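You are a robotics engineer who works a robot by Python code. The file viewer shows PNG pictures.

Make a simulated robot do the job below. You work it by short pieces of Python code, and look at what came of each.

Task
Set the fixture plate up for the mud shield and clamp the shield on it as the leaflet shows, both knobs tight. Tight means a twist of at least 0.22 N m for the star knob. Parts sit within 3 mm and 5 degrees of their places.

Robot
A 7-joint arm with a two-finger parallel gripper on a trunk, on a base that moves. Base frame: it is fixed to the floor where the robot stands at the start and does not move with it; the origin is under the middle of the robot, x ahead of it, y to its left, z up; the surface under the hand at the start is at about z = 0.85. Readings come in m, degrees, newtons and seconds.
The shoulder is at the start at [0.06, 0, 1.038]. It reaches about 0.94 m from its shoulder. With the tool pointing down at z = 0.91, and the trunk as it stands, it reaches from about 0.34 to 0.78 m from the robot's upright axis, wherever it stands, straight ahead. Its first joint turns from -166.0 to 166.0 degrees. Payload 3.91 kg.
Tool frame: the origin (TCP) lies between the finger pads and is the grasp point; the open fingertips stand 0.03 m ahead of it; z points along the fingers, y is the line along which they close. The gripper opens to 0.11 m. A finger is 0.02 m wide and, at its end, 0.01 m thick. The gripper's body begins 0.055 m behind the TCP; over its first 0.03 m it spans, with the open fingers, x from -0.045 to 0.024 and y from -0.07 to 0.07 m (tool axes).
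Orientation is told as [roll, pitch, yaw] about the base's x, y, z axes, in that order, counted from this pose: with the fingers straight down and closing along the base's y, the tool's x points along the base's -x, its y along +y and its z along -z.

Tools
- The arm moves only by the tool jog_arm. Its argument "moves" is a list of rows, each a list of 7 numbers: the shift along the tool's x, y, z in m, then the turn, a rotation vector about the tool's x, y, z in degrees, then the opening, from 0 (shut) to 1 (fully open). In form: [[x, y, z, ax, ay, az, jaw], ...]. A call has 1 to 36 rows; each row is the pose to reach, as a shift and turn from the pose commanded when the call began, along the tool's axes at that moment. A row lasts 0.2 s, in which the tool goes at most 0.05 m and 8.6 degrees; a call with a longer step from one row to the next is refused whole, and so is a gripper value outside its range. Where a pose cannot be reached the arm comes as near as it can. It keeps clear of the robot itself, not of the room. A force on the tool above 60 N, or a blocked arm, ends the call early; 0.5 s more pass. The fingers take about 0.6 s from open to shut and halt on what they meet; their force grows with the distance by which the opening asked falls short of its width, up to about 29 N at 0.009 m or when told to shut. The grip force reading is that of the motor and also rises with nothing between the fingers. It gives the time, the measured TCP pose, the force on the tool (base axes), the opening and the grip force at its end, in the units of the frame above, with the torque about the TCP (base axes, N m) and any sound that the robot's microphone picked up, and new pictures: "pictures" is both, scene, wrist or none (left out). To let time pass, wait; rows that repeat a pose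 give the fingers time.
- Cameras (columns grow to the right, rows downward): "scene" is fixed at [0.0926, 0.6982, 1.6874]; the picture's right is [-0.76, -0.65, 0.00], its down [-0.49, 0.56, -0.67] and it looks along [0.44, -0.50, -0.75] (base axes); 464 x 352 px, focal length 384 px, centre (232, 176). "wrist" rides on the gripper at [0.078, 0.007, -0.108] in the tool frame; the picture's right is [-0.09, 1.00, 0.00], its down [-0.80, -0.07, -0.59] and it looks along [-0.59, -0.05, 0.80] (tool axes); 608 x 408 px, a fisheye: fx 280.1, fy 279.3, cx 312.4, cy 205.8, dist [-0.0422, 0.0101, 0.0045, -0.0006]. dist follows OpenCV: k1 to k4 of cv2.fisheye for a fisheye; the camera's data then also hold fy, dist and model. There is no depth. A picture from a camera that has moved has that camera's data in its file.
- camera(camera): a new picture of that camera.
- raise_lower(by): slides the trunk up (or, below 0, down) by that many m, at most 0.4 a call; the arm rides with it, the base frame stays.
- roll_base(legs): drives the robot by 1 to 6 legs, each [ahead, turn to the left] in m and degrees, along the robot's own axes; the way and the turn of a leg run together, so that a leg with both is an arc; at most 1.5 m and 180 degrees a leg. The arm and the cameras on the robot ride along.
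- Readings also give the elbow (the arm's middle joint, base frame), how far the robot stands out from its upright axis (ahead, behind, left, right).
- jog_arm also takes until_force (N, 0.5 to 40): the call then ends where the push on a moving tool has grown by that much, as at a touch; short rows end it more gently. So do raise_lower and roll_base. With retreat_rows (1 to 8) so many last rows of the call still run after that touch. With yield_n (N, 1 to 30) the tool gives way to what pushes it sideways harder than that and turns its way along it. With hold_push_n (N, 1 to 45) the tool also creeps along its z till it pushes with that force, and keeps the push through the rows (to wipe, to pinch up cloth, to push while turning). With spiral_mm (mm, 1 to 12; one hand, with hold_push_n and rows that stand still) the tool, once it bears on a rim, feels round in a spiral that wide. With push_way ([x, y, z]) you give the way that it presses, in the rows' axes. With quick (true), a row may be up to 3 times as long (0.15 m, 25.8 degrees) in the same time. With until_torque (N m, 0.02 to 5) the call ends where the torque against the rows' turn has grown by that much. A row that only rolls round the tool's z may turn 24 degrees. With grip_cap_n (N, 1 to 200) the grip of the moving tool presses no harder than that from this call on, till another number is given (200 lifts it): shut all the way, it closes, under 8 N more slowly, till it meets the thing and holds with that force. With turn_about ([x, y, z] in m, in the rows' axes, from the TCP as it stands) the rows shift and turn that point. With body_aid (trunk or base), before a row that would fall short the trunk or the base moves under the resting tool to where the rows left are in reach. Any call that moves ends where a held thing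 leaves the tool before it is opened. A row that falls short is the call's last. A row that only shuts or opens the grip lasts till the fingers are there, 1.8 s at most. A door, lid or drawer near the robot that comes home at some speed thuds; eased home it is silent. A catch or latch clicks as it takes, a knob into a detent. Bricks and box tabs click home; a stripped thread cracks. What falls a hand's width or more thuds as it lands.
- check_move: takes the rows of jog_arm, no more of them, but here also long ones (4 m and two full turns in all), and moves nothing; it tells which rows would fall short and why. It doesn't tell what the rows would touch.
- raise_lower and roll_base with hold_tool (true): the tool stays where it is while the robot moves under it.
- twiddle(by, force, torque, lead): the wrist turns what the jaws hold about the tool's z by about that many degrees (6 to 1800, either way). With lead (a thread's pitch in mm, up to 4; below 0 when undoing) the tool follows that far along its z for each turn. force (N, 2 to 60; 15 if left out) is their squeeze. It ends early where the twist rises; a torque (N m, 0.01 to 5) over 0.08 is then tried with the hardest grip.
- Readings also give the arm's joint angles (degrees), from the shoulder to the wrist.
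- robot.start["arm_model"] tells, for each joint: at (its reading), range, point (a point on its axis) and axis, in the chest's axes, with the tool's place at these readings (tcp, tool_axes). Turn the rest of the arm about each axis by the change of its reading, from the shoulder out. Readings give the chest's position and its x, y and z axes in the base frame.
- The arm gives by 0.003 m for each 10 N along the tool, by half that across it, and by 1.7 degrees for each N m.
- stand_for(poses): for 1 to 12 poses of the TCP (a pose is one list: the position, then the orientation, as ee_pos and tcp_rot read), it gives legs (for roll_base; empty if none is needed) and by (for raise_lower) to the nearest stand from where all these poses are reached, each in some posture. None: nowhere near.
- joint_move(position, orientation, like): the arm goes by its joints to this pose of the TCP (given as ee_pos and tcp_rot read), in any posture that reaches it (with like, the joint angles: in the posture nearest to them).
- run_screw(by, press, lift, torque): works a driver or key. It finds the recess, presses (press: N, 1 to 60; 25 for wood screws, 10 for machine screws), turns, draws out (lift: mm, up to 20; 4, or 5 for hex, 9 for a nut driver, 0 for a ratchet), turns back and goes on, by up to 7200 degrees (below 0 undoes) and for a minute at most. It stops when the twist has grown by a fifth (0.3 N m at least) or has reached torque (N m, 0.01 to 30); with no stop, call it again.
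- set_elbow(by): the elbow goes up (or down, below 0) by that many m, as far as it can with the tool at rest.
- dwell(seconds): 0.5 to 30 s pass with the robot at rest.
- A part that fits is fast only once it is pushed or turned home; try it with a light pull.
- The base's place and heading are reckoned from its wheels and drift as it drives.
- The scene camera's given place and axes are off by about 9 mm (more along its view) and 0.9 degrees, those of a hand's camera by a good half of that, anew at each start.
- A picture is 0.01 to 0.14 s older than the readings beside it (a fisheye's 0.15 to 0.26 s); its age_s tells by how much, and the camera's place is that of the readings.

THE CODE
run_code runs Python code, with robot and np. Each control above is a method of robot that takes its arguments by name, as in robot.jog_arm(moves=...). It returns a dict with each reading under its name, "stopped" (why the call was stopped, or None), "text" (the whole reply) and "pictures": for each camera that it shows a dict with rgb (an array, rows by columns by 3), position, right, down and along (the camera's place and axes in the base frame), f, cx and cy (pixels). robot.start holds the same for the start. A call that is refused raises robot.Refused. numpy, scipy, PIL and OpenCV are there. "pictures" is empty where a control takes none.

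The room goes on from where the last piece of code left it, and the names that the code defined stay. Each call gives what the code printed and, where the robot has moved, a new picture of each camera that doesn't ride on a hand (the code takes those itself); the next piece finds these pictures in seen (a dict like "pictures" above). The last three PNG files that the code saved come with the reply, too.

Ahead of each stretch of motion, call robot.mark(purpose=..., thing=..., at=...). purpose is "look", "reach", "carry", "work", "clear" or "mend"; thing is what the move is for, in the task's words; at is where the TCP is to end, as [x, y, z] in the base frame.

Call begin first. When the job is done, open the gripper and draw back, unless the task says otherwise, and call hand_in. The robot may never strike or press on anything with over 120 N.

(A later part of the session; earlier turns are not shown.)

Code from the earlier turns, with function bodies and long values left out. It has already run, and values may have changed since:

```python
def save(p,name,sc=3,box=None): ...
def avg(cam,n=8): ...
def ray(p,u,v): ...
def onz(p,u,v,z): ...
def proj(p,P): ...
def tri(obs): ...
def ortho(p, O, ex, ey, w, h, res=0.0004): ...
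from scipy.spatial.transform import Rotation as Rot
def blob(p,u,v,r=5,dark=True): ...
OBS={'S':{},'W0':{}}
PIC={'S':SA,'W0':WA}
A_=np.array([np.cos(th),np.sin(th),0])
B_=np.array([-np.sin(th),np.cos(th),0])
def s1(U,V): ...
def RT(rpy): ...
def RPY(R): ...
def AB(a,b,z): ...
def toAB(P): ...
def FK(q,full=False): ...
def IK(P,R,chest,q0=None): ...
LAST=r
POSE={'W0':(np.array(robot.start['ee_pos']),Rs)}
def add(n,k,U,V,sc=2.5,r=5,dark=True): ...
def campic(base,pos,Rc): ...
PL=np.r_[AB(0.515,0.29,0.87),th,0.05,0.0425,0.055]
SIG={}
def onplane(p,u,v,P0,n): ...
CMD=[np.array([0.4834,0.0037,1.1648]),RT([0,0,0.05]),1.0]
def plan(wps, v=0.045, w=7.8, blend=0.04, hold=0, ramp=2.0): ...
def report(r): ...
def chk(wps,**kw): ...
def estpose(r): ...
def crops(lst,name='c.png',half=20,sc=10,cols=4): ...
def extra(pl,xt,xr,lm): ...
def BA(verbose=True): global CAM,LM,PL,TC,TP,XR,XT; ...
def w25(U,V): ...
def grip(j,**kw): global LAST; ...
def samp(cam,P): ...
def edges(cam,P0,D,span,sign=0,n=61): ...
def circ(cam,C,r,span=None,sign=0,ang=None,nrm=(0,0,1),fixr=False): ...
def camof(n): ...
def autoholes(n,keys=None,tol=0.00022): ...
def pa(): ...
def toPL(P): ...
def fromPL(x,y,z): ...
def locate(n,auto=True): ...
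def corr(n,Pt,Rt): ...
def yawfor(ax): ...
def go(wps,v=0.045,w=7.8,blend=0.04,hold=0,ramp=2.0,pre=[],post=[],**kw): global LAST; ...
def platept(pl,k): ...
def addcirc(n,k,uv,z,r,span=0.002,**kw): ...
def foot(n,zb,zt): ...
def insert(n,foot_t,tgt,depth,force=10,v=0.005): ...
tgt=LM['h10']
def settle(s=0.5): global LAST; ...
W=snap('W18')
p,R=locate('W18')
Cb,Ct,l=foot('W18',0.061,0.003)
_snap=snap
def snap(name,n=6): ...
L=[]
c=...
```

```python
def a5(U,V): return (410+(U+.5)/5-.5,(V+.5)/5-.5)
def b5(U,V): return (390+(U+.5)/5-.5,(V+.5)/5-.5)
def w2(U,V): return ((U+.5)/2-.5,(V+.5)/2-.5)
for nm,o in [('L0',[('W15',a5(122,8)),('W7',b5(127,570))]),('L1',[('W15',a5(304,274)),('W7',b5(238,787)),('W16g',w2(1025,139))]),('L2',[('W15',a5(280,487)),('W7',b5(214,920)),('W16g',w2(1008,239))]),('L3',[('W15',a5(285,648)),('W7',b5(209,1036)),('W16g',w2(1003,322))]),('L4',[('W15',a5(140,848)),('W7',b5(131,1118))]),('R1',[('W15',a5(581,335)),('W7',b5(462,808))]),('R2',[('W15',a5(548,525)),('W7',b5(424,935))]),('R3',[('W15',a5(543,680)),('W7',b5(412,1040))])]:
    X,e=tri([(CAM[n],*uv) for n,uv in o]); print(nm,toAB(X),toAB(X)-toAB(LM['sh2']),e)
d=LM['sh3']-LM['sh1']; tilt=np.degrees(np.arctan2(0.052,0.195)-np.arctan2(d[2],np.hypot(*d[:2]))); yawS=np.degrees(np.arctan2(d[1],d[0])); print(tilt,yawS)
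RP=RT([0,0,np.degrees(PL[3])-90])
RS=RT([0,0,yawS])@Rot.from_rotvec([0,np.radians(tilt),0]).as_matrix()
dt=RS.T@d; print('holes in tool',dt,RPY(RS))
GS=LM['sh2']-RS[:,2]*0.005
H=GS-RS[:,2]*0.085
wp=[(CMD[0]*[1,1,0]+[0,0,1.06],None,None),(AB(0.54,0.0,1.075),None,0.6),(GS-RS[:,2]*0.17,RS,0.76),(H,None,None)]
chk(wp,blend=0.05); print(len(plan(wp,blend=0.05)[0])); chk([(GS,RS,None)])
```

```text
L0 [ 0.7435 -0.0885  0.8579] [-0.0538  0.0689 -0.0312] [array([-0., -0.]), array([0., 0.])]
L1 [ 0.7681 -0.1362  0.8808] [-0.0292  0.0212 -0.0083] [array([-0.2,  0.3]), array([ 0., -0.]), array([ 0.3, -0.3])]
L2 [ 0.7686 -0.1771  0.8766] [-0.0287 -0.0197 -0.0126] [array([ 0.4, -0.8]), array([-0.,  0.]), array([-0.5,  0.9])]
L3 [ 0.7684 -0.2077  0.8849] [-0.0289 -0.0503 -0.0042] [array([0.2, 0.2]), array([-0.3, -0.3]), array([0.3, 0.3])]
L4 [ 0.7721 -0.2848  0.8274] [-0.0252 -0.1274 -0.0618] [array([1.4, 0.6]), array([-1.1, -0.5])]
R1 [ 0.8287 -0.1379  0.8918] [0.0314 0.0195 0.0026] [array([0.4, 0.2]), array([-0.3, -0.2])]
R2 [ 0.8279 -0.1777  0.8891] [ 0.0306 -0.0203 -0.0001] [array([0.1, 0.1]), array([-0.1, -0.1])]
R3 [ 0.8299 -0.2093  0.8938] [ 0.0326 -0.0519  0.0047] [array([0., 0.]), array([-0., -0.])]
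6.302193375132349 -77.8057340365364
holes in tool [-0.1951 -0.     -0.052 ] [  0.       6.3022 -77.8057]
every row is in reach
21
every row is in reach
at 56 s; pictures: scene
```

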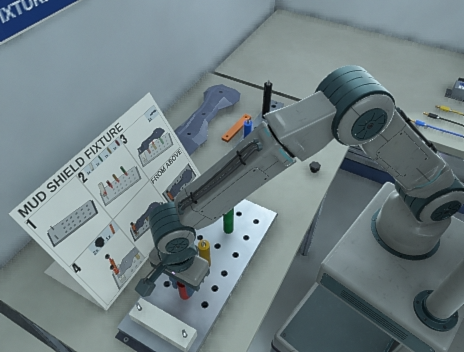

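```python
robot.mark(purpose='clear',thing='red post',at=list(CMD[0]+[0,0,0.1]))
grip(0.42)
robot.mark(purpose='reach',thing='mud shield',at=list(GS))
go(wp,blend=0.05,hold=2)
W=snap('W19'); save(W,'w.png',2.5)
```

```text
t 56.5 stop: None | ee [0.4256, 0.4775, 0.9313] [0.2, -0.2, -78.0] | cmd [0.4248 0.476  0.9322] [  0.     0.   -77.76] | fk [0.4254 0.4775 0.9321] [  0.12  -0.06 -77.97]
   F [-0.1, -1.0, 0.7] T [0.03, 0.0, -0.01] gap 0.0462 0.1 q [-55.4, 37.1, 4.4, 90.2, -3.5, 52.8, 139.0] [-0.483, 0.127]
   >> mean force: [-0.23, -0.41, 0.18]
   >> joints allow a turn about the tool's z of: [80.0, -350.0]
t 61.2 stop: None | ee [0.813, 0.0075, 0.9756] [-0.2, 6.4, -77.8] | cmd [0.8146 0.0064 0.9786] [  0.     6.3  -77.81] | fk [0.8137 0.0077 0.9755] [ -0.16   6.38 -77.81]
   F [-0.3, 0.3, 0.4] T [0.01, -0.02, -0.01] gap 0.0823 0.0 q [-2.3, 56.7, -9.2, 45.8, 14.0, 80.0, 72.2] [-0.483, 0.127]
   >> mean force: [0.02, 0.17, -0.12]
   >> joints allow a turn about the tool's z of: [110.0, -260.0]
W19 camoff [ 0.0768  0.0087 -0.1074] [ 0.077  -0.0303 -0.0159]
at 61 s; pictures: scene, w.png
```

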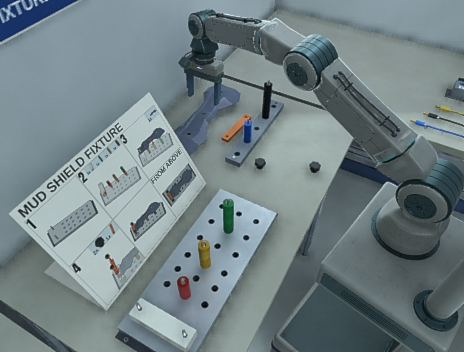

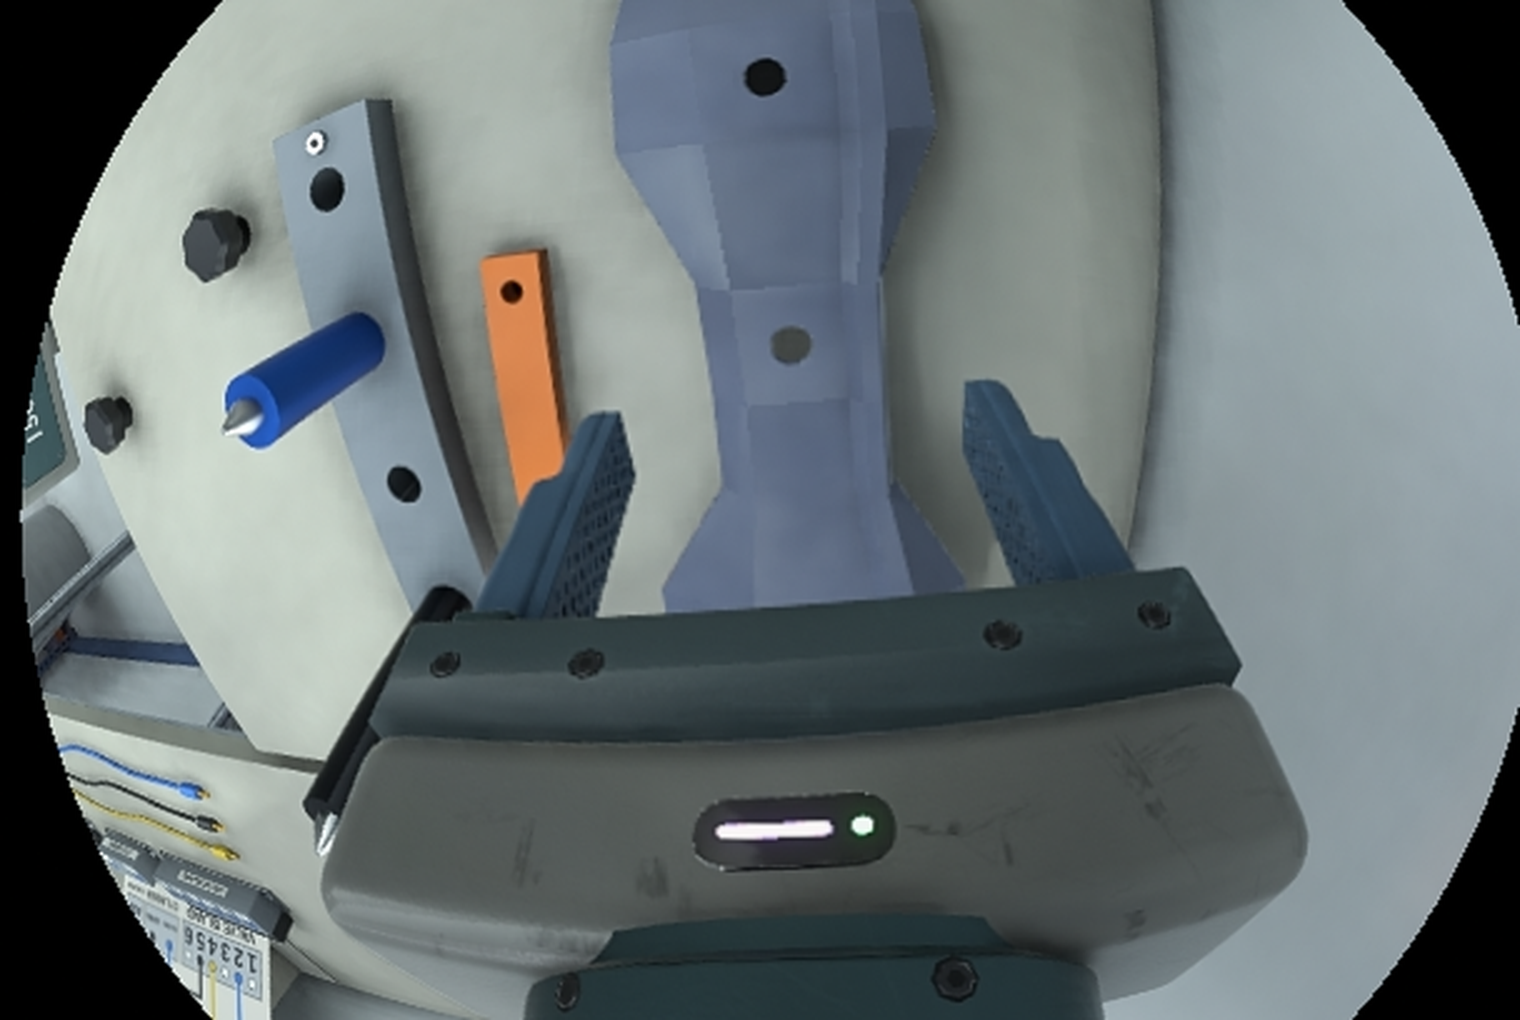

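```python
nS=-RS[:,2]
addcirc('W19','sh1',w25(765,76),LM['sh1'][2],0.0063,nrm=nS); addcirc('W19','sh2',w25(790,345),LM['sh2'][2],0.0063,nrm=nS)
add('W19','or1',511,291,r=7); add('W19','rs',314,143,r=2)
BA(False); print({k:LM[k] for k in ['sh1','sh2','sh3','or1','or2']},TP['W19'][0]-POSE['W19'][0])
for nm,o in [('L1',[('W15',a5(304,274)),('W7',b5(238,787)),('W19',w25(696,283))]),('L3',[('W15',a5(285,648)),('W7',b5(209,1036)),('W19',w25(721,483))]),('R1top',[('W15',a5(581,335)),('W7',b5(462,808)),('W19',w25(879,283))]),('L0',[('W15',a5(122,8)),('W7',b5(127,570)),('W19',w25(615,151))])]:
    X,e=tri([(CAM[n],*uv) for n,uv in o]); print(nm,toAB(X),toAB(X)-toAB(LM['sh2']),e)
for U,V,z in [(885,285,0.879),(890,400,0.876),(893,482,0.884),(934,128,0.857)]: print(toAB(onz(CAM['W19'],*w25(U,V),z))-toAB(LM['sh2']))
save(W,'c.png',9,(260,85,385,215))
GS=LM['sh2']+nS*0.001+A_*0.0007
P,R=corr('W19',GS,RS)
go([(P,R,0.72)],v=0.025,hold=2)
W=snap('W20'); save(W,'w.png',2.5)
addcirc('W20','sh1',proj(camof('W20'),LM['sh1']),LM['sh1'][2],0.0063,nrm=nS,span=0.003); addcirc('W20','sh2',proj(camof('W20'),LM['sh2']),LM['sh2'][2],0.0063,nrm=nS,span=0.003)
p,R=locate('W20',False); print([R.T@(LM[k]-p) for k in ['sh1','sh2','sh3']])
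```

```text
W19 sh1 [0.7928 0.101  0.8731] 6.37 0.082
W19 sh2 [0.811  0.0158 0.8891] 6.42 0.116
{'sh1': array([0.7934, 0.1014, 0.8729]), 'sh2': array([0.8117, 0.0161, 0.8898]), 'sh3': array([ 0.8355, -0.0933,  0.9034]), 'or1': array([0.7076, 0.0196, 0.8585]), 'or2': array([ 0.7218, -0.0914,  0.8585])} [0.0005 0.0002 0.0003]
L1 [ 0.7681 -0.1359  0.8807] [-0.0284  0.0212 -0.0091] [array([-0. ,  0.1]), array([ 0.2, -0.4]), array([-0.3,  0.5])]
L3 [ 0.7676 -0.2065  0.8861] [-0.0289 -0.0494 -0.0037] [array([ 0.4, -0.4]), array([-0.2, -0.6]), array([-0. ,  1.2])]
R1top [ 0.8253 -0.1373  0.8951] [0.0289 0.0199 0.0053] [array([0.4, 0. ]), array([-0.8,  0.6]), array([ 0.8, -1.1])]
L0 [ 0.743  -0.0881  0.8586] [-0.0535  0.069  -0.0312] [array([ 0.1, -0.5]), array([ 0. , -0.3]), array([-0. ,  0.8])]
[ 0.0319  0.015  -0.0108]
[ 0.032  -0.0265 -0.0138]
[ 0.0312 -0.0543 -0.0058]
[ 0.0554  0.067  -0.0328]
t 63.0 stop: None | ee [0.8107, 0.016, 0.8917] [0.1, 6.2, -77.8] | cmd [0.813  0.0147 0.8936] [  0.17   6.2  -77.78] | fk [0.8119 0.0156 0.8926] [  0.12   6.27 -77.77]
   F [-0.1, -0.1, 0.4] T [-0.02, -0.02, 0.05] gap 0.0796 0.0 q [-3.2, 60.0, -8.7, 53.0, 14.6, 69.3, 71.1] [-0.483, 0.127]
   >> mean force: [-0.35, -0.01, -0.09]
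   >> joints allow a turn about the tool's z of: [110.0, -270.0]
W20 camoff [ 0.0773  0.0088 -0.1078] [-0.012   0.0474  0.0206]
W20 sh1 [0.7927 0.1015 0.873 ] 6.4 0.059
W20 sh2 [0.8112 0.0161 0.8898] 6.56 0.109
W20 located [0.812  0.0157 0.8921] [  0.12   6.23 -77.89] d [ 0.5 -0.1 -0.2] [-0.   -0.02 -0.1 ] rms 0.055133584469146096 2
[array([ 0.0851, -0.0002,  0.0286]), array([ 0.0003, -0.0002,  0.0023]), array([-0.1096,  0.0002, -0.0233])]
at 63 s; pictures: scene, c.png, w.png
```

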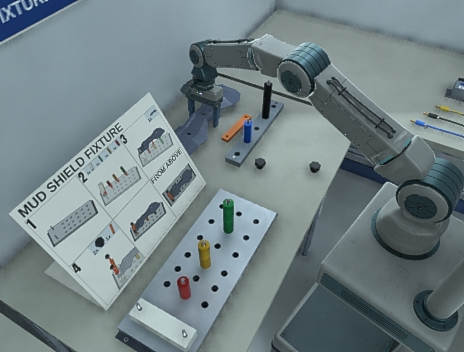

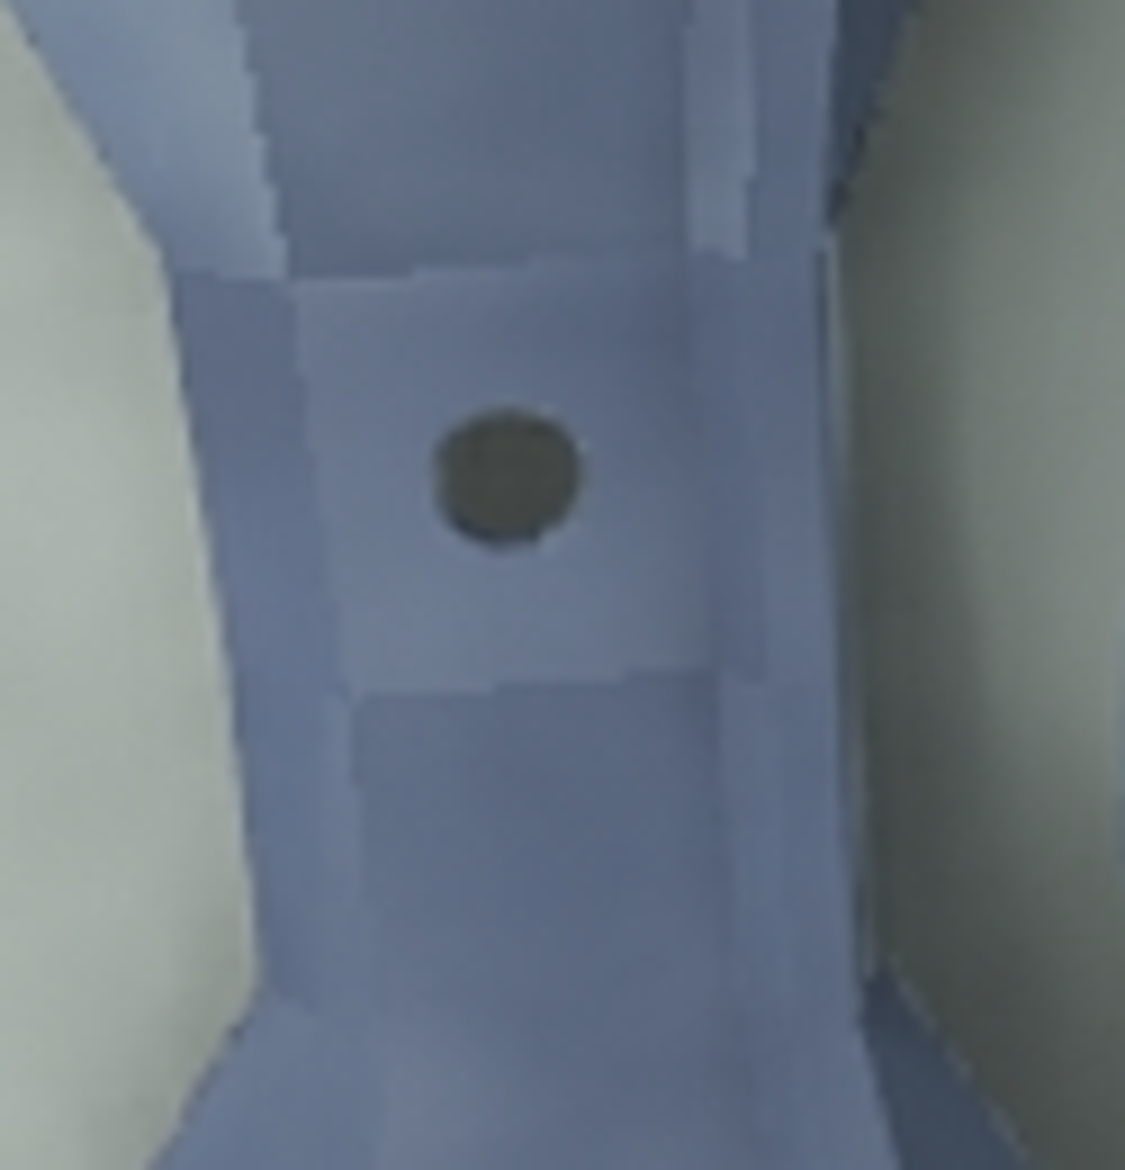

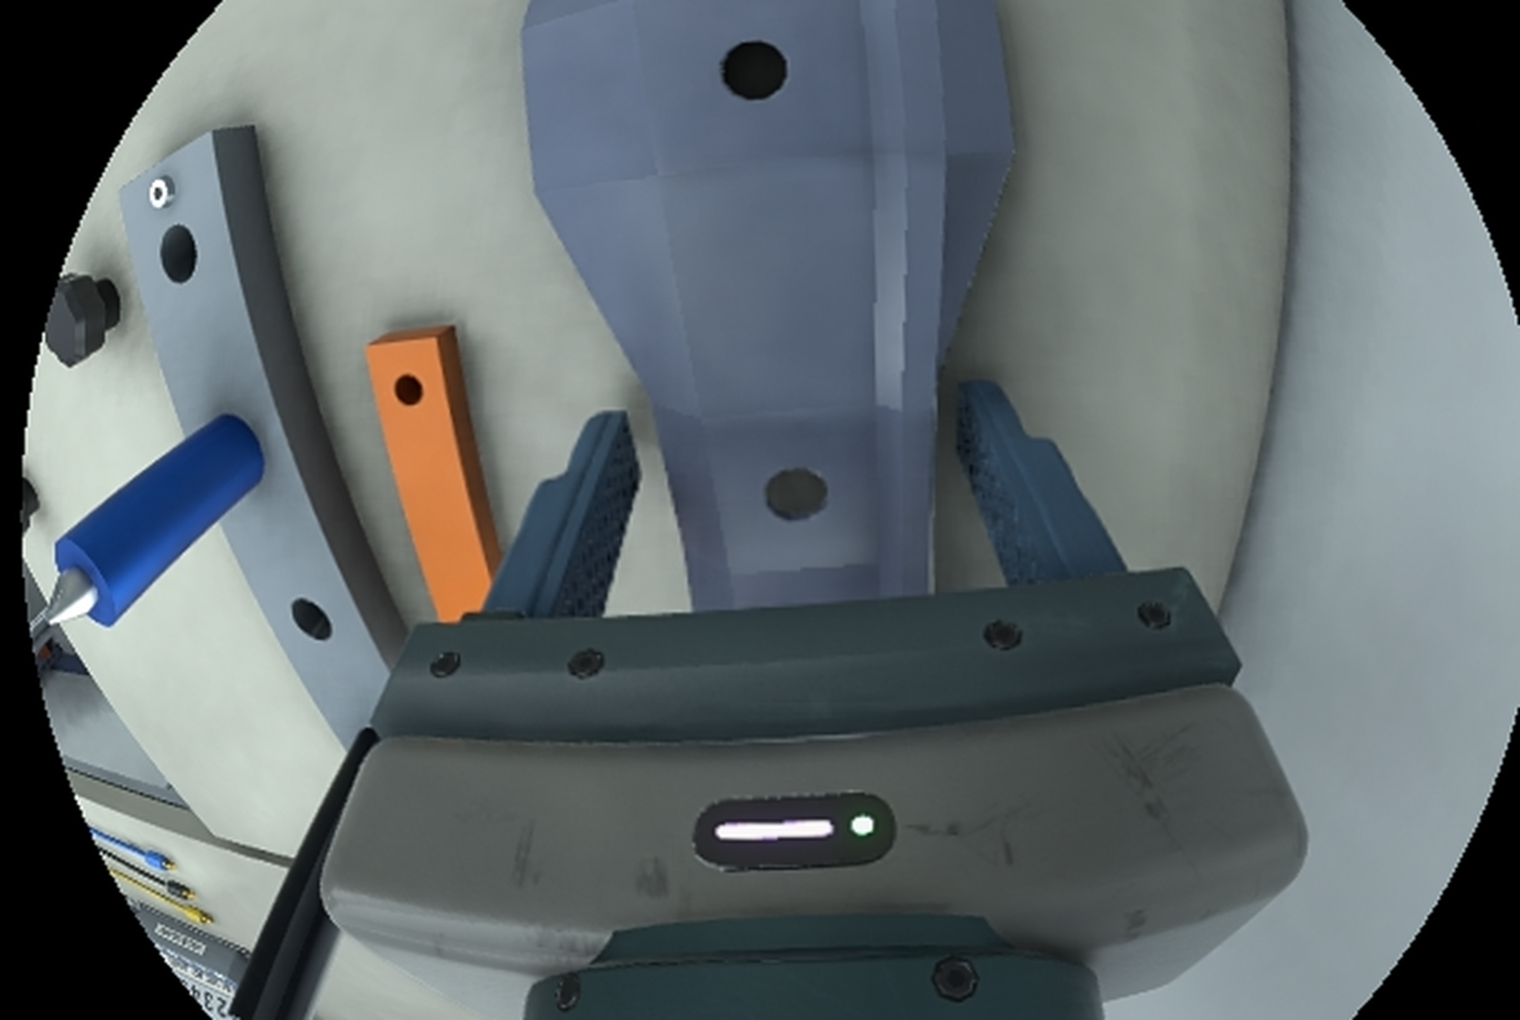

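```python
grip(0.0)
def shieldholes(n,g1=[0.0851,-0.001,0.0286],g2=[0.0003,-0.001,0.0023]):
    tc=campic(PIC[n],XT,XR); o=[circ(tc,g,0.0064,span=0.003) for g in (g1,g2)]
    for C,r_,e,E in o: print(n,C,round(r_*1000,2),round(e*1000,2))
    return o[0][0],o[1][0],[(tc,*proj(tc,x[0]),proj(tc,x[3])) for x in o]
W=snap('W20g'); save(W,'w0.png',2); shieldholes('W20g')
if 0.052<LAST['finger_gap']<0.066:
    tgt=LM['h12']; robot.mark(purpose='carry',thing='mud shield',at=[tgt[0],tgt[1],0.959])
    go([(CMD[0]+nS*0.05,None,None),(AB(0.79,-0.177,1.075),RP,None),(AB(0.70,-0.172,1.08),RP,None)],v=0.035,ramp=3,hold=2)
    W=snap('W21'); save(W,'w.png',2); shieldholes('W21')
```

```text
t 63.9 stop: None | ee [0.8109, 0.016, 0.8917] [0.0, 6.3, -78.0] | cmd [0.813  0.0147 0.8936] [  0.17   6.2  -77.78] | fk [0.8123 0.0158 0.892 ] [  0.01   6.3  -77.83]
   F [-0.2, -0.3, -0.3] T [0.04, 0.05, 0.02] gap 0.0587 29.3 q [-3.2, 60.2, -8.7, 52.7, 14.6, 69.5, 71.2] [-0.483, 0.127]
   >> mean force: [-0.43, 0.07, 0.26]
   >> joints allow a turn about the tool's z of: [110.0, -270.0]
W20g camoff [ 0.0764  0.0097 -0.108 ] [ 0.0028 -0.0381 -0.0976]
W20g [ 0.0855 -0.0011  0.0286] 6.37 0.07
W20g [ 0.0005 -0.001   0.0023] 6.62 0.06
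t 66.4 stop: None | ee [0.7197, -0.0194, 1.0781] [-0.1, 0.1, -78.0] | cmd [ 0.7206 -0.0189  1.08  ] [  0.     0.   -77.71] | fk [ 0.7202 -0.0193  1.078 ] [ -0.1    0.05 -77.86]
   F [0.2, -0.3, -2.0] T [0.01, 0.03, -0.02] gap 0.0587 28.9 q [-6.3, 34.0, -13.6, 71.1, 7.8, 75.9, 70.9] [-0.483, 0.127]
   >> mean force: [-0.25, 0.2, -1.49]
   >> joints allow a turn about the tool's z of: [110.0, -270.0]
W21 camoff [ 0.0782  0.0093 -0.107 ] [-0.0527 -0.0673 -0.0585]
W21 [ 0.0855 -0.0009  0.0286] 6.46 0.05
W21 [ 0.0015 -0.0007  0.0023] 6.05 0.18
at 66 s; pictures: scene, w0.png, w.png
```

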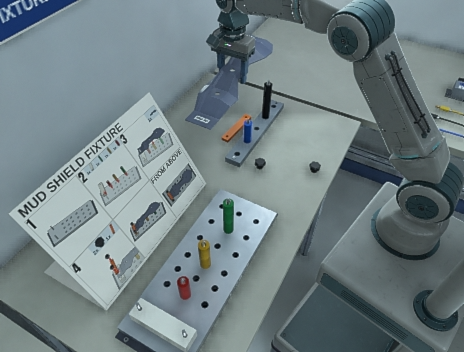

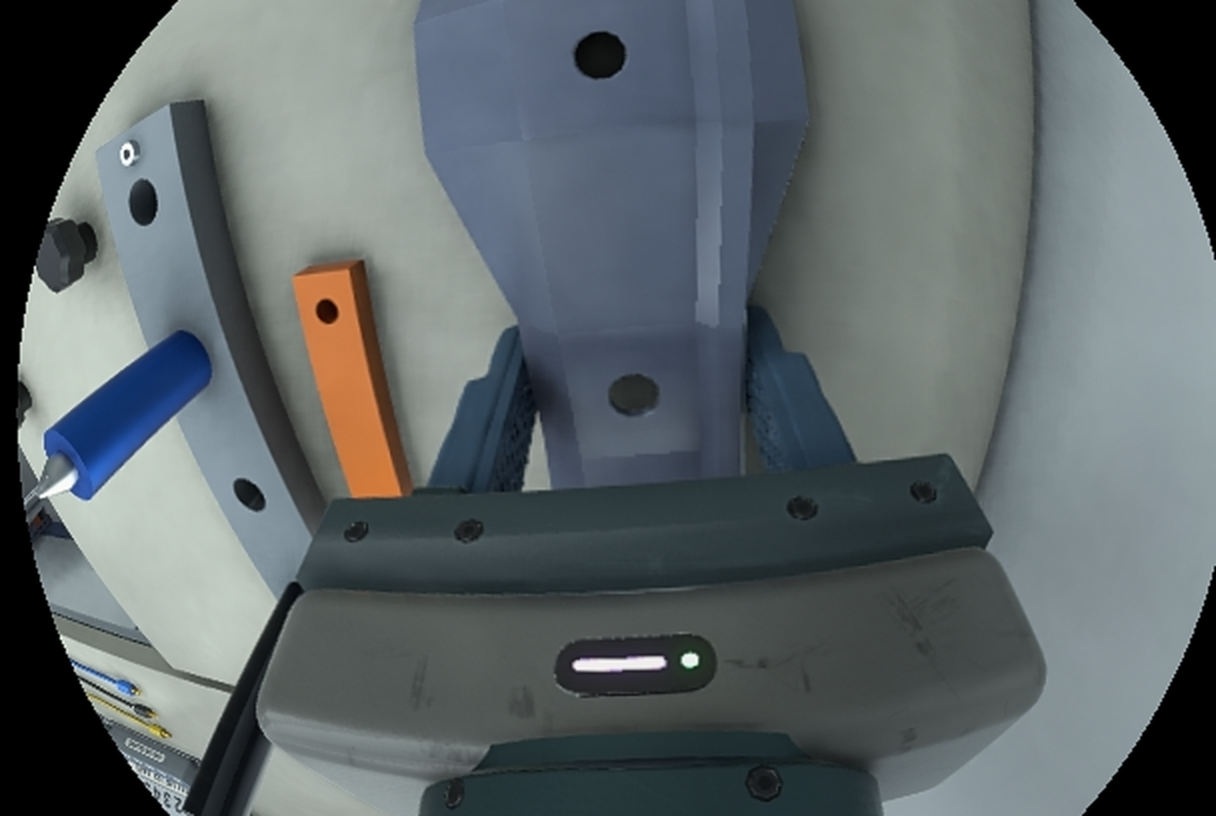

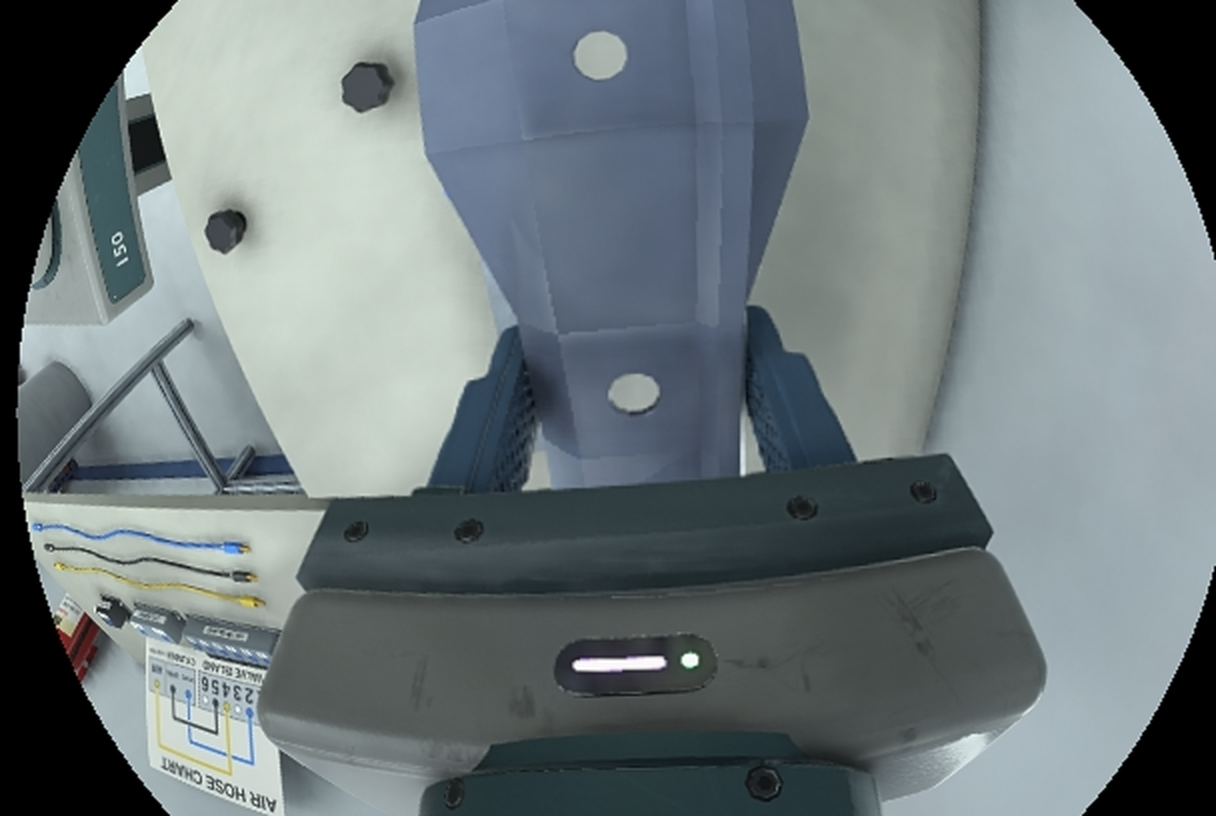

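```python
h1t=np.array([0.0855,-0.001,0.0286]); h2t=np.array([0.0005,-0.0009,0.0023]); h3t=np.array([-0.1095,-0.0007,-0.0233])
T=LM['h12']*[1,1,0]-RP@(h2t*[1,1,0])+[0,-0.0008,0]
go([(AB(0.52,-0.13,1.092),None,None),(T+[0,0,1.092],RP,None),(T+[0,0,0.99],None,None)],v=0.04,blend=0.05,ramp=3,hold=2)
W=snap('W22'); save(W,'w.png',2.5); p,R=locate('W22')
print([toPL(p+R@h) for h in (h1t,h2t,h3t)])
```

```text
t 70.9 stop: None | ee [0.4411, 0.391, 0.9892] [-0.1, 0.1, -78.0] | cmd [0.4445 0.3914 0.99  ] [  0.     0.   -77.71] | fk [0.4425 0.3907 0.9896] [ -0.05   0.14 -77.93]
   F [-0.1, -0.4, -1.3] T [0.02, 0.0, 0.04] gap 0.0587 28.6 q [-45.6, 24.8, 7.5, 101.0, -3.7, 54.4, 132.5] [-0.483, 0.127]
   >> mean force: [0.02, 0.21, -1.72]
   >> joints allow a turn about the tool's z of: [90.0, -350.0]
W22 camoff [ 0.0781  0.0085 -0.1079] [-0.0478 -0.1406 -0.1248]
[]
Traceback (most recent call last):
  File "code37", line 4, in <module>
    W=snap('W22'); save(W,'w.png',2.5); p,R=locate('W22')
                                            ~~~~~~^^^^^^^
  File "code15", line 14, in locate
    s=least_squares(f,np.zeros(6),x_scale=0.001,loss='soft_l1'); p,R=un(s.x); TP[n]=(p,R); CAM[n]=campic(PIC[n],p+R@XT,R@XR)
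  File "code15", line 13, in f
    return np.r_[d[:3]/0.001,d[3:]/0.002,((proj(cam,np.array([LM[k] for k in kk]))-np.array([OBS[n][k] for k in kk]))/0.2).ravel()]
                                           ~~~~^^^^^^^^^^^^^^^^^^^^^^^^^^^^^^^^^^^
  File "code2", line 16, in proj
    P=np.asarray(P,float)-p['position']; x=P@p['right']; y=P@p['down']; z=P@p['along']
      ~~~~~~~~~~~~~~~~~~~^~~~~~~~~~~~~~
ValueError: operands could not be broadcast together with shapes (0,) (3,)
at 71 s; pictures: scene, w.png
```

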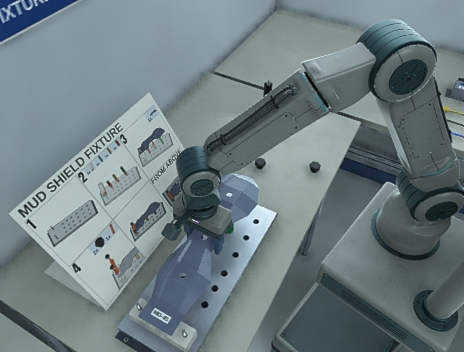

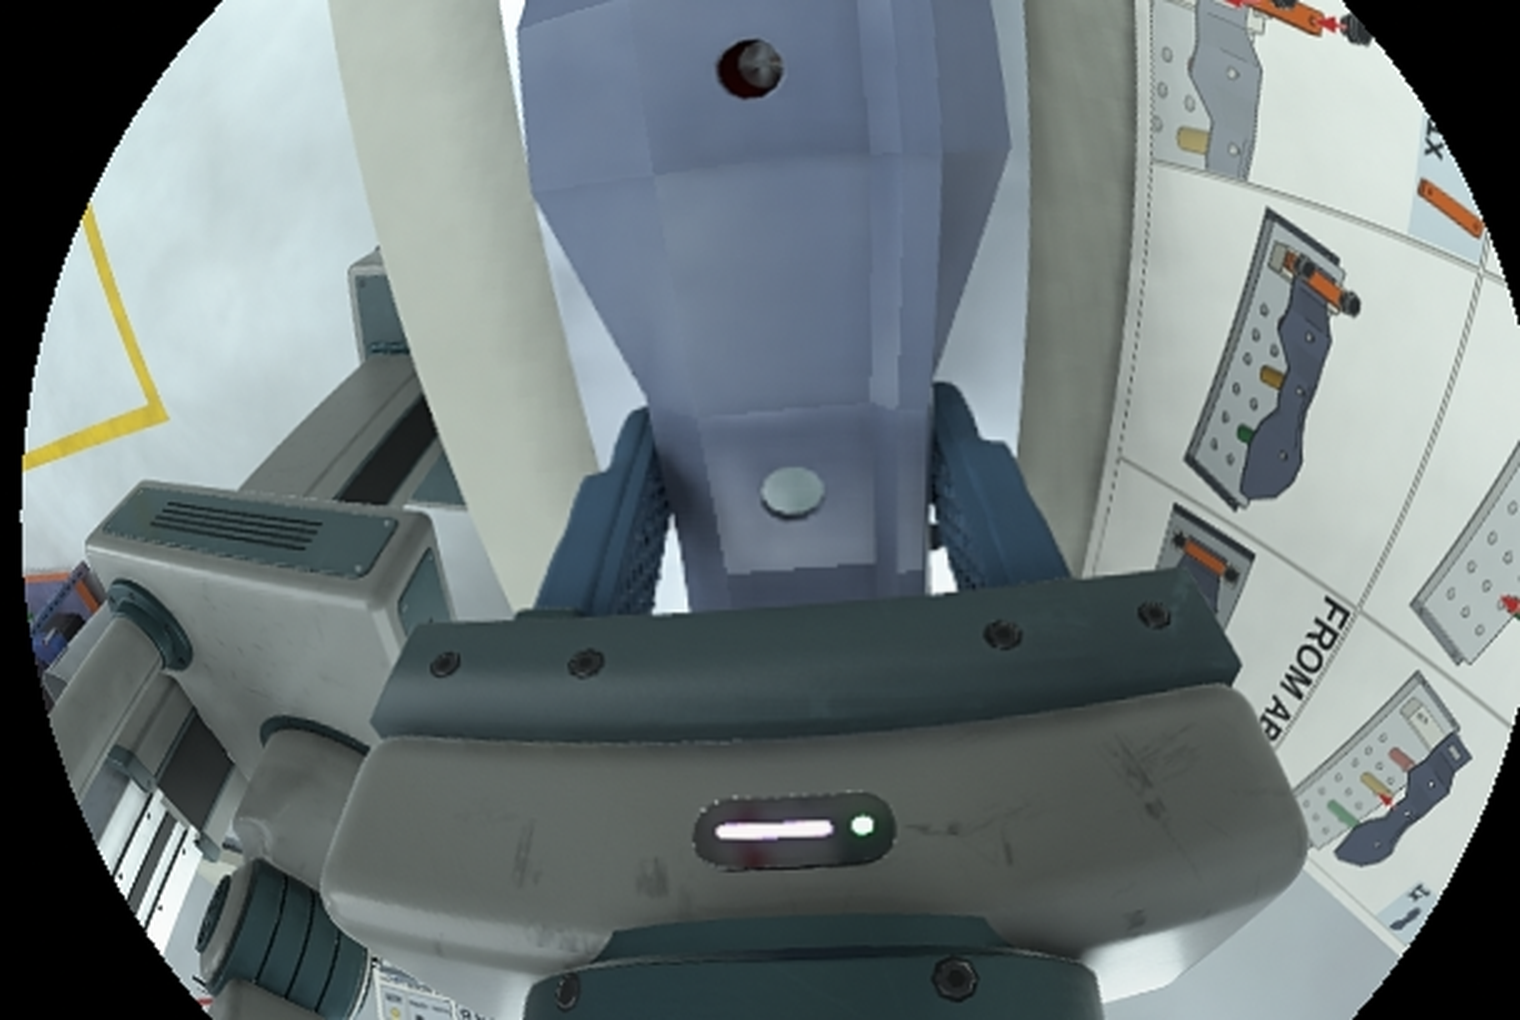

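```python
def plateedges(n,br):
    c=camof(n); a,b=pa(); out=[]
    for s in(-1,1):
        bs=np.linspace(*br,20); E,g=edges(c,np.array([fromPL(s*0.085,y,0) for y in bs]),np.tile(a,(20,1)),0.005)
        Q=np.array([toPL(e) for e in E]); pf=np.polyfit(Q[:,1],Q[:,0],1); out.append((round(np.degrees(pf[0]),2),round(Q[:,0].mean()*1000,2),round(np.std(Q[:,0]-np.polyval(pf,Q[:,1]))*1000,2)))
    print(n,out)
plateedges('W13',(-0.04,0.04)); plateedges('W22',(-0.04,0.04))
c=camof('W22'); p,R=POSE['W22']
C,r_,e,E=circ(c,onz(c,*w25(762,62),0.934),0.0058,span=0.001,ang=np.arange(150,330,6),sign=-1); print('pin',toPL(C),r_,e)
print([toPL(p+R@h) for h in (h1t,h2t,h3t)])
W_=dict(W); W_['rgb']=np.clip(W['rgb']*2,0,255)
crops([(W_,300,27,np.r_[proj(c,E),[proj(c,C)]])],half=20,sc=15)
```

```text
W13 [(np.float64(0.1), np.float64(-85.08), np.float64(0.13)), (np.float64(0.03), np.float64(85.03), np.float64(0.13))]
W22 [(np.float64(0.69), np.float64(-85.19), np.float64(0.85)), (np.float64(0.19), np.float64(84.78), np.float64(0.18))]
pin [-0.0002  0.0857  0.0628] 0.005960223626202969 1.7136909363147344e-05
[array([-0.0025,  0.0843,  0.0899]), array([-0.0027, -0.0008,  0.116 ]), array([-0.003 , -0.1108,  0.1413])]
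at 71 s; pictures: c.png
```

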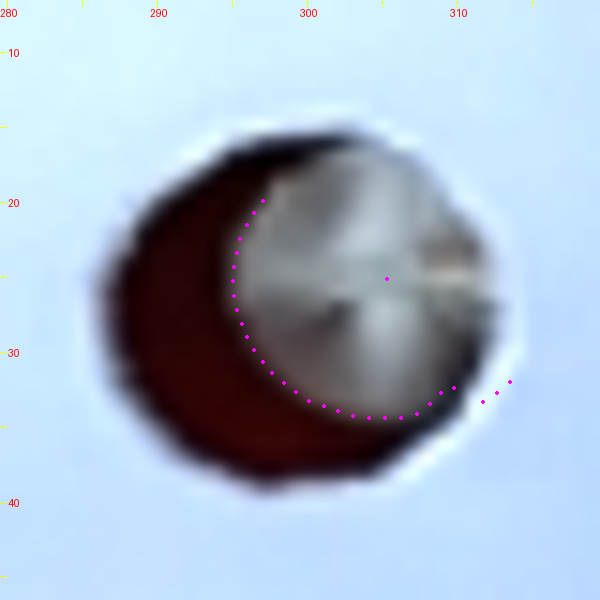

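```python
a,b=pa(); e=a*0.0023+b*0.0013
r=go([(CMD[0]+e+[0,0,-0.005],None,None),(CMD[0]+e+[0,0,-0.035],None,None)],v=0.004,ramp=0,blend=0.002,until_force=8)
W=snap('W23'); save(W,'w.png',2.5); p,R=POSE['W23']; print([toPL(p+R@h) for h in (h1t,h2t,h3t)])
S=avg('scene',4); save(S,'s.png',6,(110,160,290,352))
```

```text
t 73.3 stop: stopped in row 9: the force on the tool changed by as much as was asked; the commanded pose now lies on the row's line, as far along as the tool got | ee [0.4451, 0.3928, 0.9614] [-0.2, 0.3, -77.8] | cmd [0.4465 0.3931 0.9613] [  0.     0.   -77.71] | fk [0.4455 0.3933 0.9612] [ -0.2    0.33 -77.7 ]
   F [-2.1, -0.6, 1.2] T [-0.06, 0.07, 0.03] gap 0.0587 29.3 q [-45.7, 27.5, 7.2, 101.9, -3.8, 50.8, 132.2] [-0.483, 0.127]
   >> joints allow a turn about the tool's z of: [90.0, -350.0]
   >> stopped in row 9: the force on the tool changed by as much as was asked; the commanded pose now lies on the row's line, as far along as the tool got
W23 camoff [ 0.0767  0.0085 -0.1073] [-0.0272 -0.0341  0.0196]
[array([0.0008, 0.0859, 0.062 ]), array([0.001 , 0.0007, 0.0878]), array([ 0.0012, -0.1094,  0.1128])]
at 73 s; pictures: scene, w.png, s.png
```

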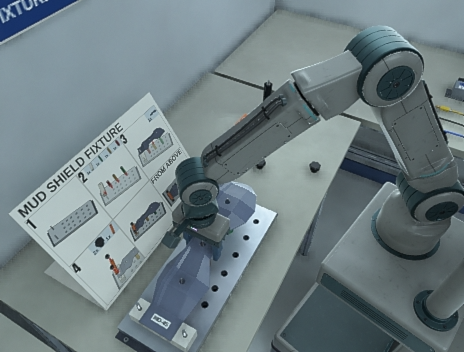

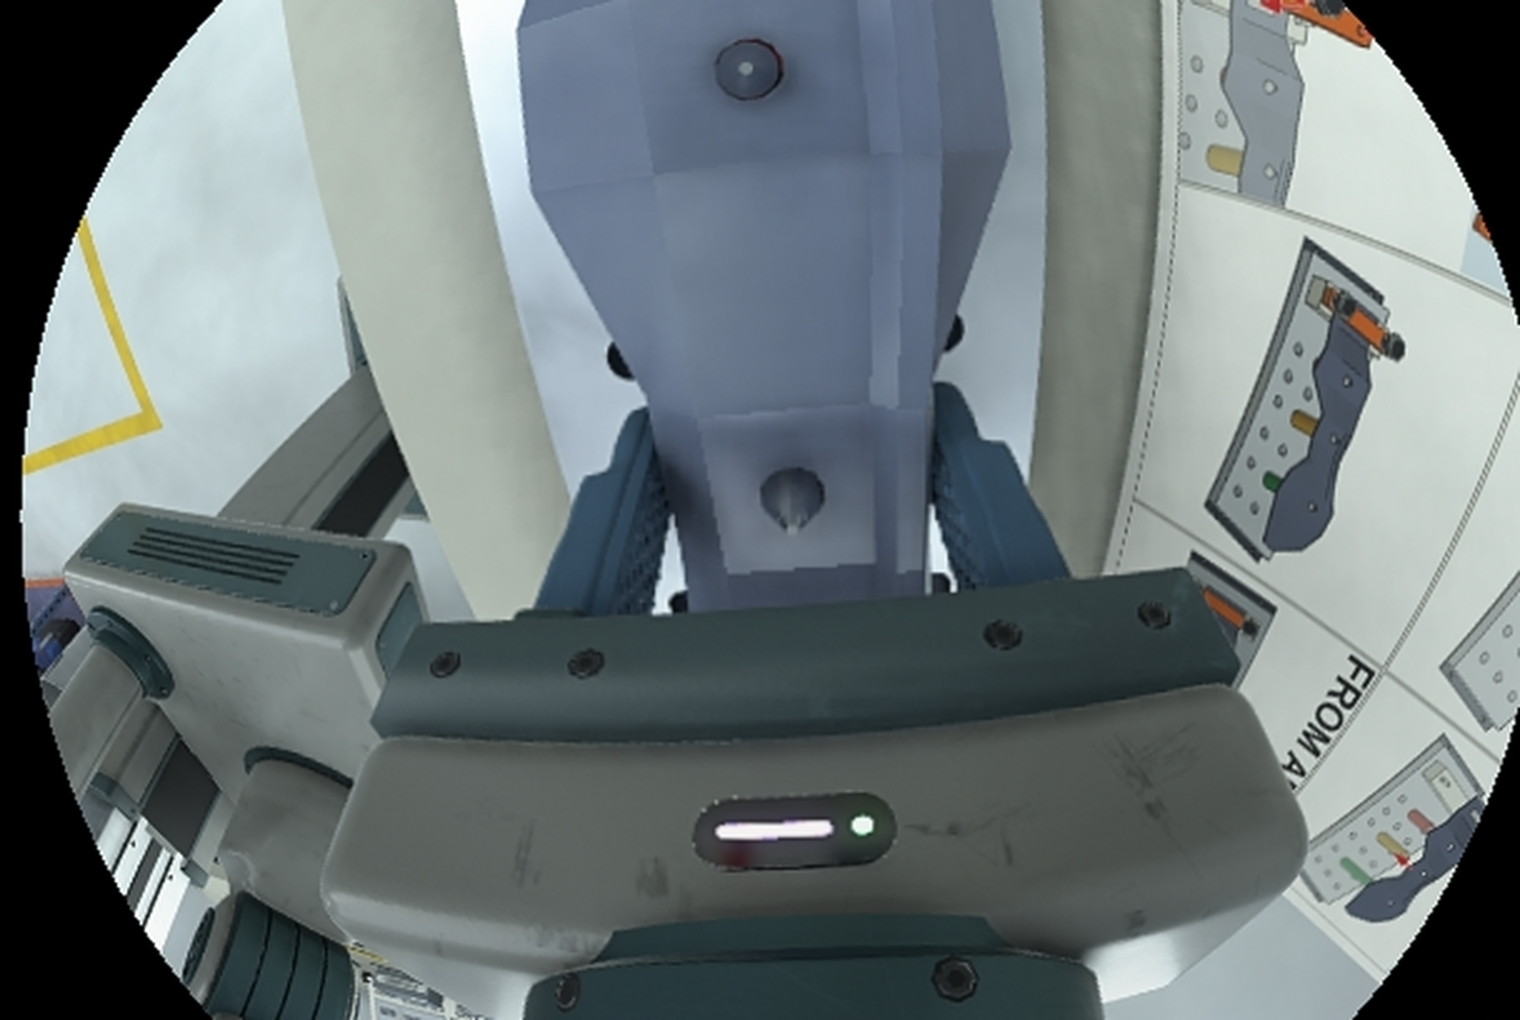

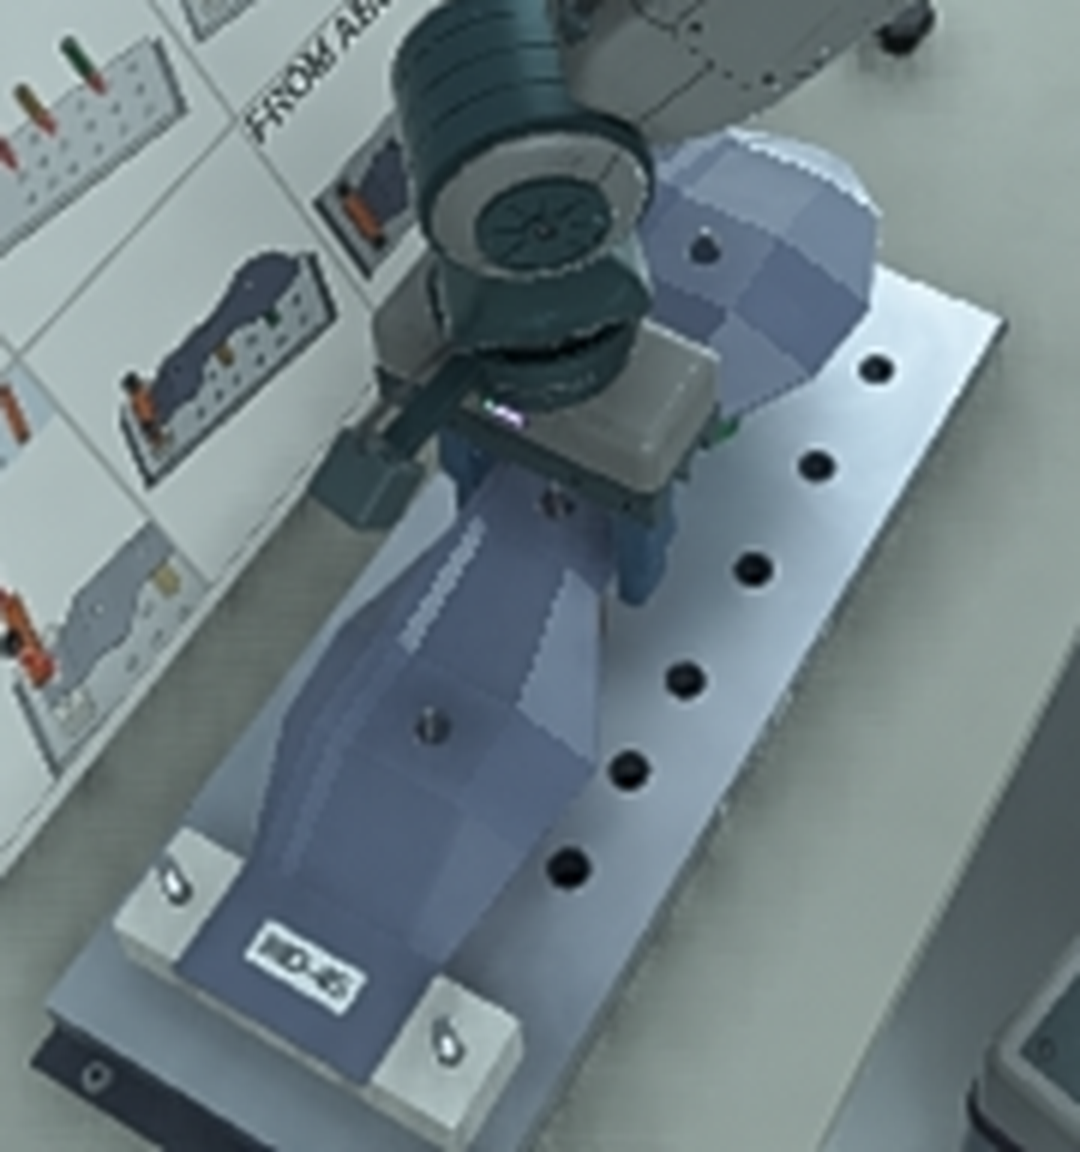

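```python
for nm,o in [('tabL',[('W7',b5(171,50)),('W8g',w2(919,9))]),('tabR',[('W7',b5(470,93)),('W8g',w2(1055,41))]),('rampR',[('W7',b5(459,262)),('W8g',w2(1047,124))])]:
    X=onz(CAM[o[0][0]],*o[0][1],0.857 if nm[0]=='t' else 0.852); print(nm,RS.T@(X-LM['sh2']))
print([onz(CAM['W16g'],*w2(U,V),0.8585) for U,V in [(786,57),(855,64)]], np.linalg.norm(np.subtract(*[onz(CAM['W16g'],*w2(U,V),0.8585) for U,V in [(786,57),(855,64)]])))
c=CAM['W20']; top=onz(c,*w25(441,337),0.8585); d=ray(c,*w25(455,326)); t=np.linalg.norm((top-c['position'])[:2])/np.linalg.norm(d[:2]); print('strap bottom',c['position']+t*d, top)
robot.mark(purpose='clear',thing='mud shield',at=list(CMD[0]+[0,0,0.09]))
grip(0.72)
W=snap('W24'); save(W,'w0.png',2)
cO=(LM['or1']+LM['or2'])/2; d=LM['or2']-LM['or1']; RO=RT([0,0,np.degrees(np.arctan2(d[1],d[0]))]); print(cO,RPY(RO))
robot.mark(purpose='reach',thing='orange clamp strap',at=[cO[0],cO[1],0.881])
go([(CMD[0]*[1,1,0]+[0,0,1.07],None,None),(AB(0.56,0.03,1.075),None,0.55),([cO[0],cO[1],1.06],RO,0.42),([cO[0],cO[1],0.97],None,None)],blend=0.04,hold=2)
W=snap('W25'); save(W,'w.png',2.5)
```

```text
tabL [ 0.1896 -0.0418  0.0539]
tabR [0.1903 0.0374 0.054 ]
rampR [0.1459 0.038  0.0541]
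[array([0.6938, 0.031 , 0.8585]), array([0.718 , 0.0351, 0.8585])] 0.024575324429956632
strap bottom [0.7188 0.0352 0.8493] [0.7191 0.0349 0.8585]
t 74.0 stop: None | ee [0.4455, 0.393, 0.9599] [0.2, -0.1, -77.8] | cmd [0.4465 0.3931 0.9613] [  0.     0.   -77.71] | fk [0.447  0.3931 0.9604] [  0.05  -0.12 -77.76]
   F [0.3, -0.1, -0.3] T [-0.03, 0.02, -0.02] gap 0.0797 0.0 q [-46.0, 27.7, 6.9, 101.7, -4.3, 50.9, 132.6] [-0.483, 0.127]
   >> mean force: [-0.07, -0.41, 0.38]
   >> joints allow a turn about the tool's z of: [90.0, -350.0]
W24 camoff [ 0.0792  0.0087 -0.1081] [0.0406 0.1057 0.0141]
[ 0.7147 -0.0359  0.8585] [  0.       0.     -82.7366]
t 77.8 stop: None | ee [0.7153, -0.0363, 0.9688] [0.0, 0.1, -82.8] | cmd [ 0.7147 -0.0359  0.97  ] [  0.     0.   -82.74] | fk [ 0.7155 -0.0355  0.9696] [  0.07   0.11 -82.76]
   F [0.5, -0.5, 0.7] T [0.02, 0.02, 0.02] gap 0.0463 0.0 q [-2.5, 38.0, -9.3, 82.1, 6.7, 60.4, 74.6] [-0.483, 0.127]
   >> mean force: [0.14, -0.18, -0.42]
   >> joints allow a turn about the tool's z of: [130.0, -290.0]
W25 camoff [ 0.078   0.0076 -0.1079] [0.015  0.0491 0.0036]
at 78 s; pictures: scene, w0.png, w.png
```

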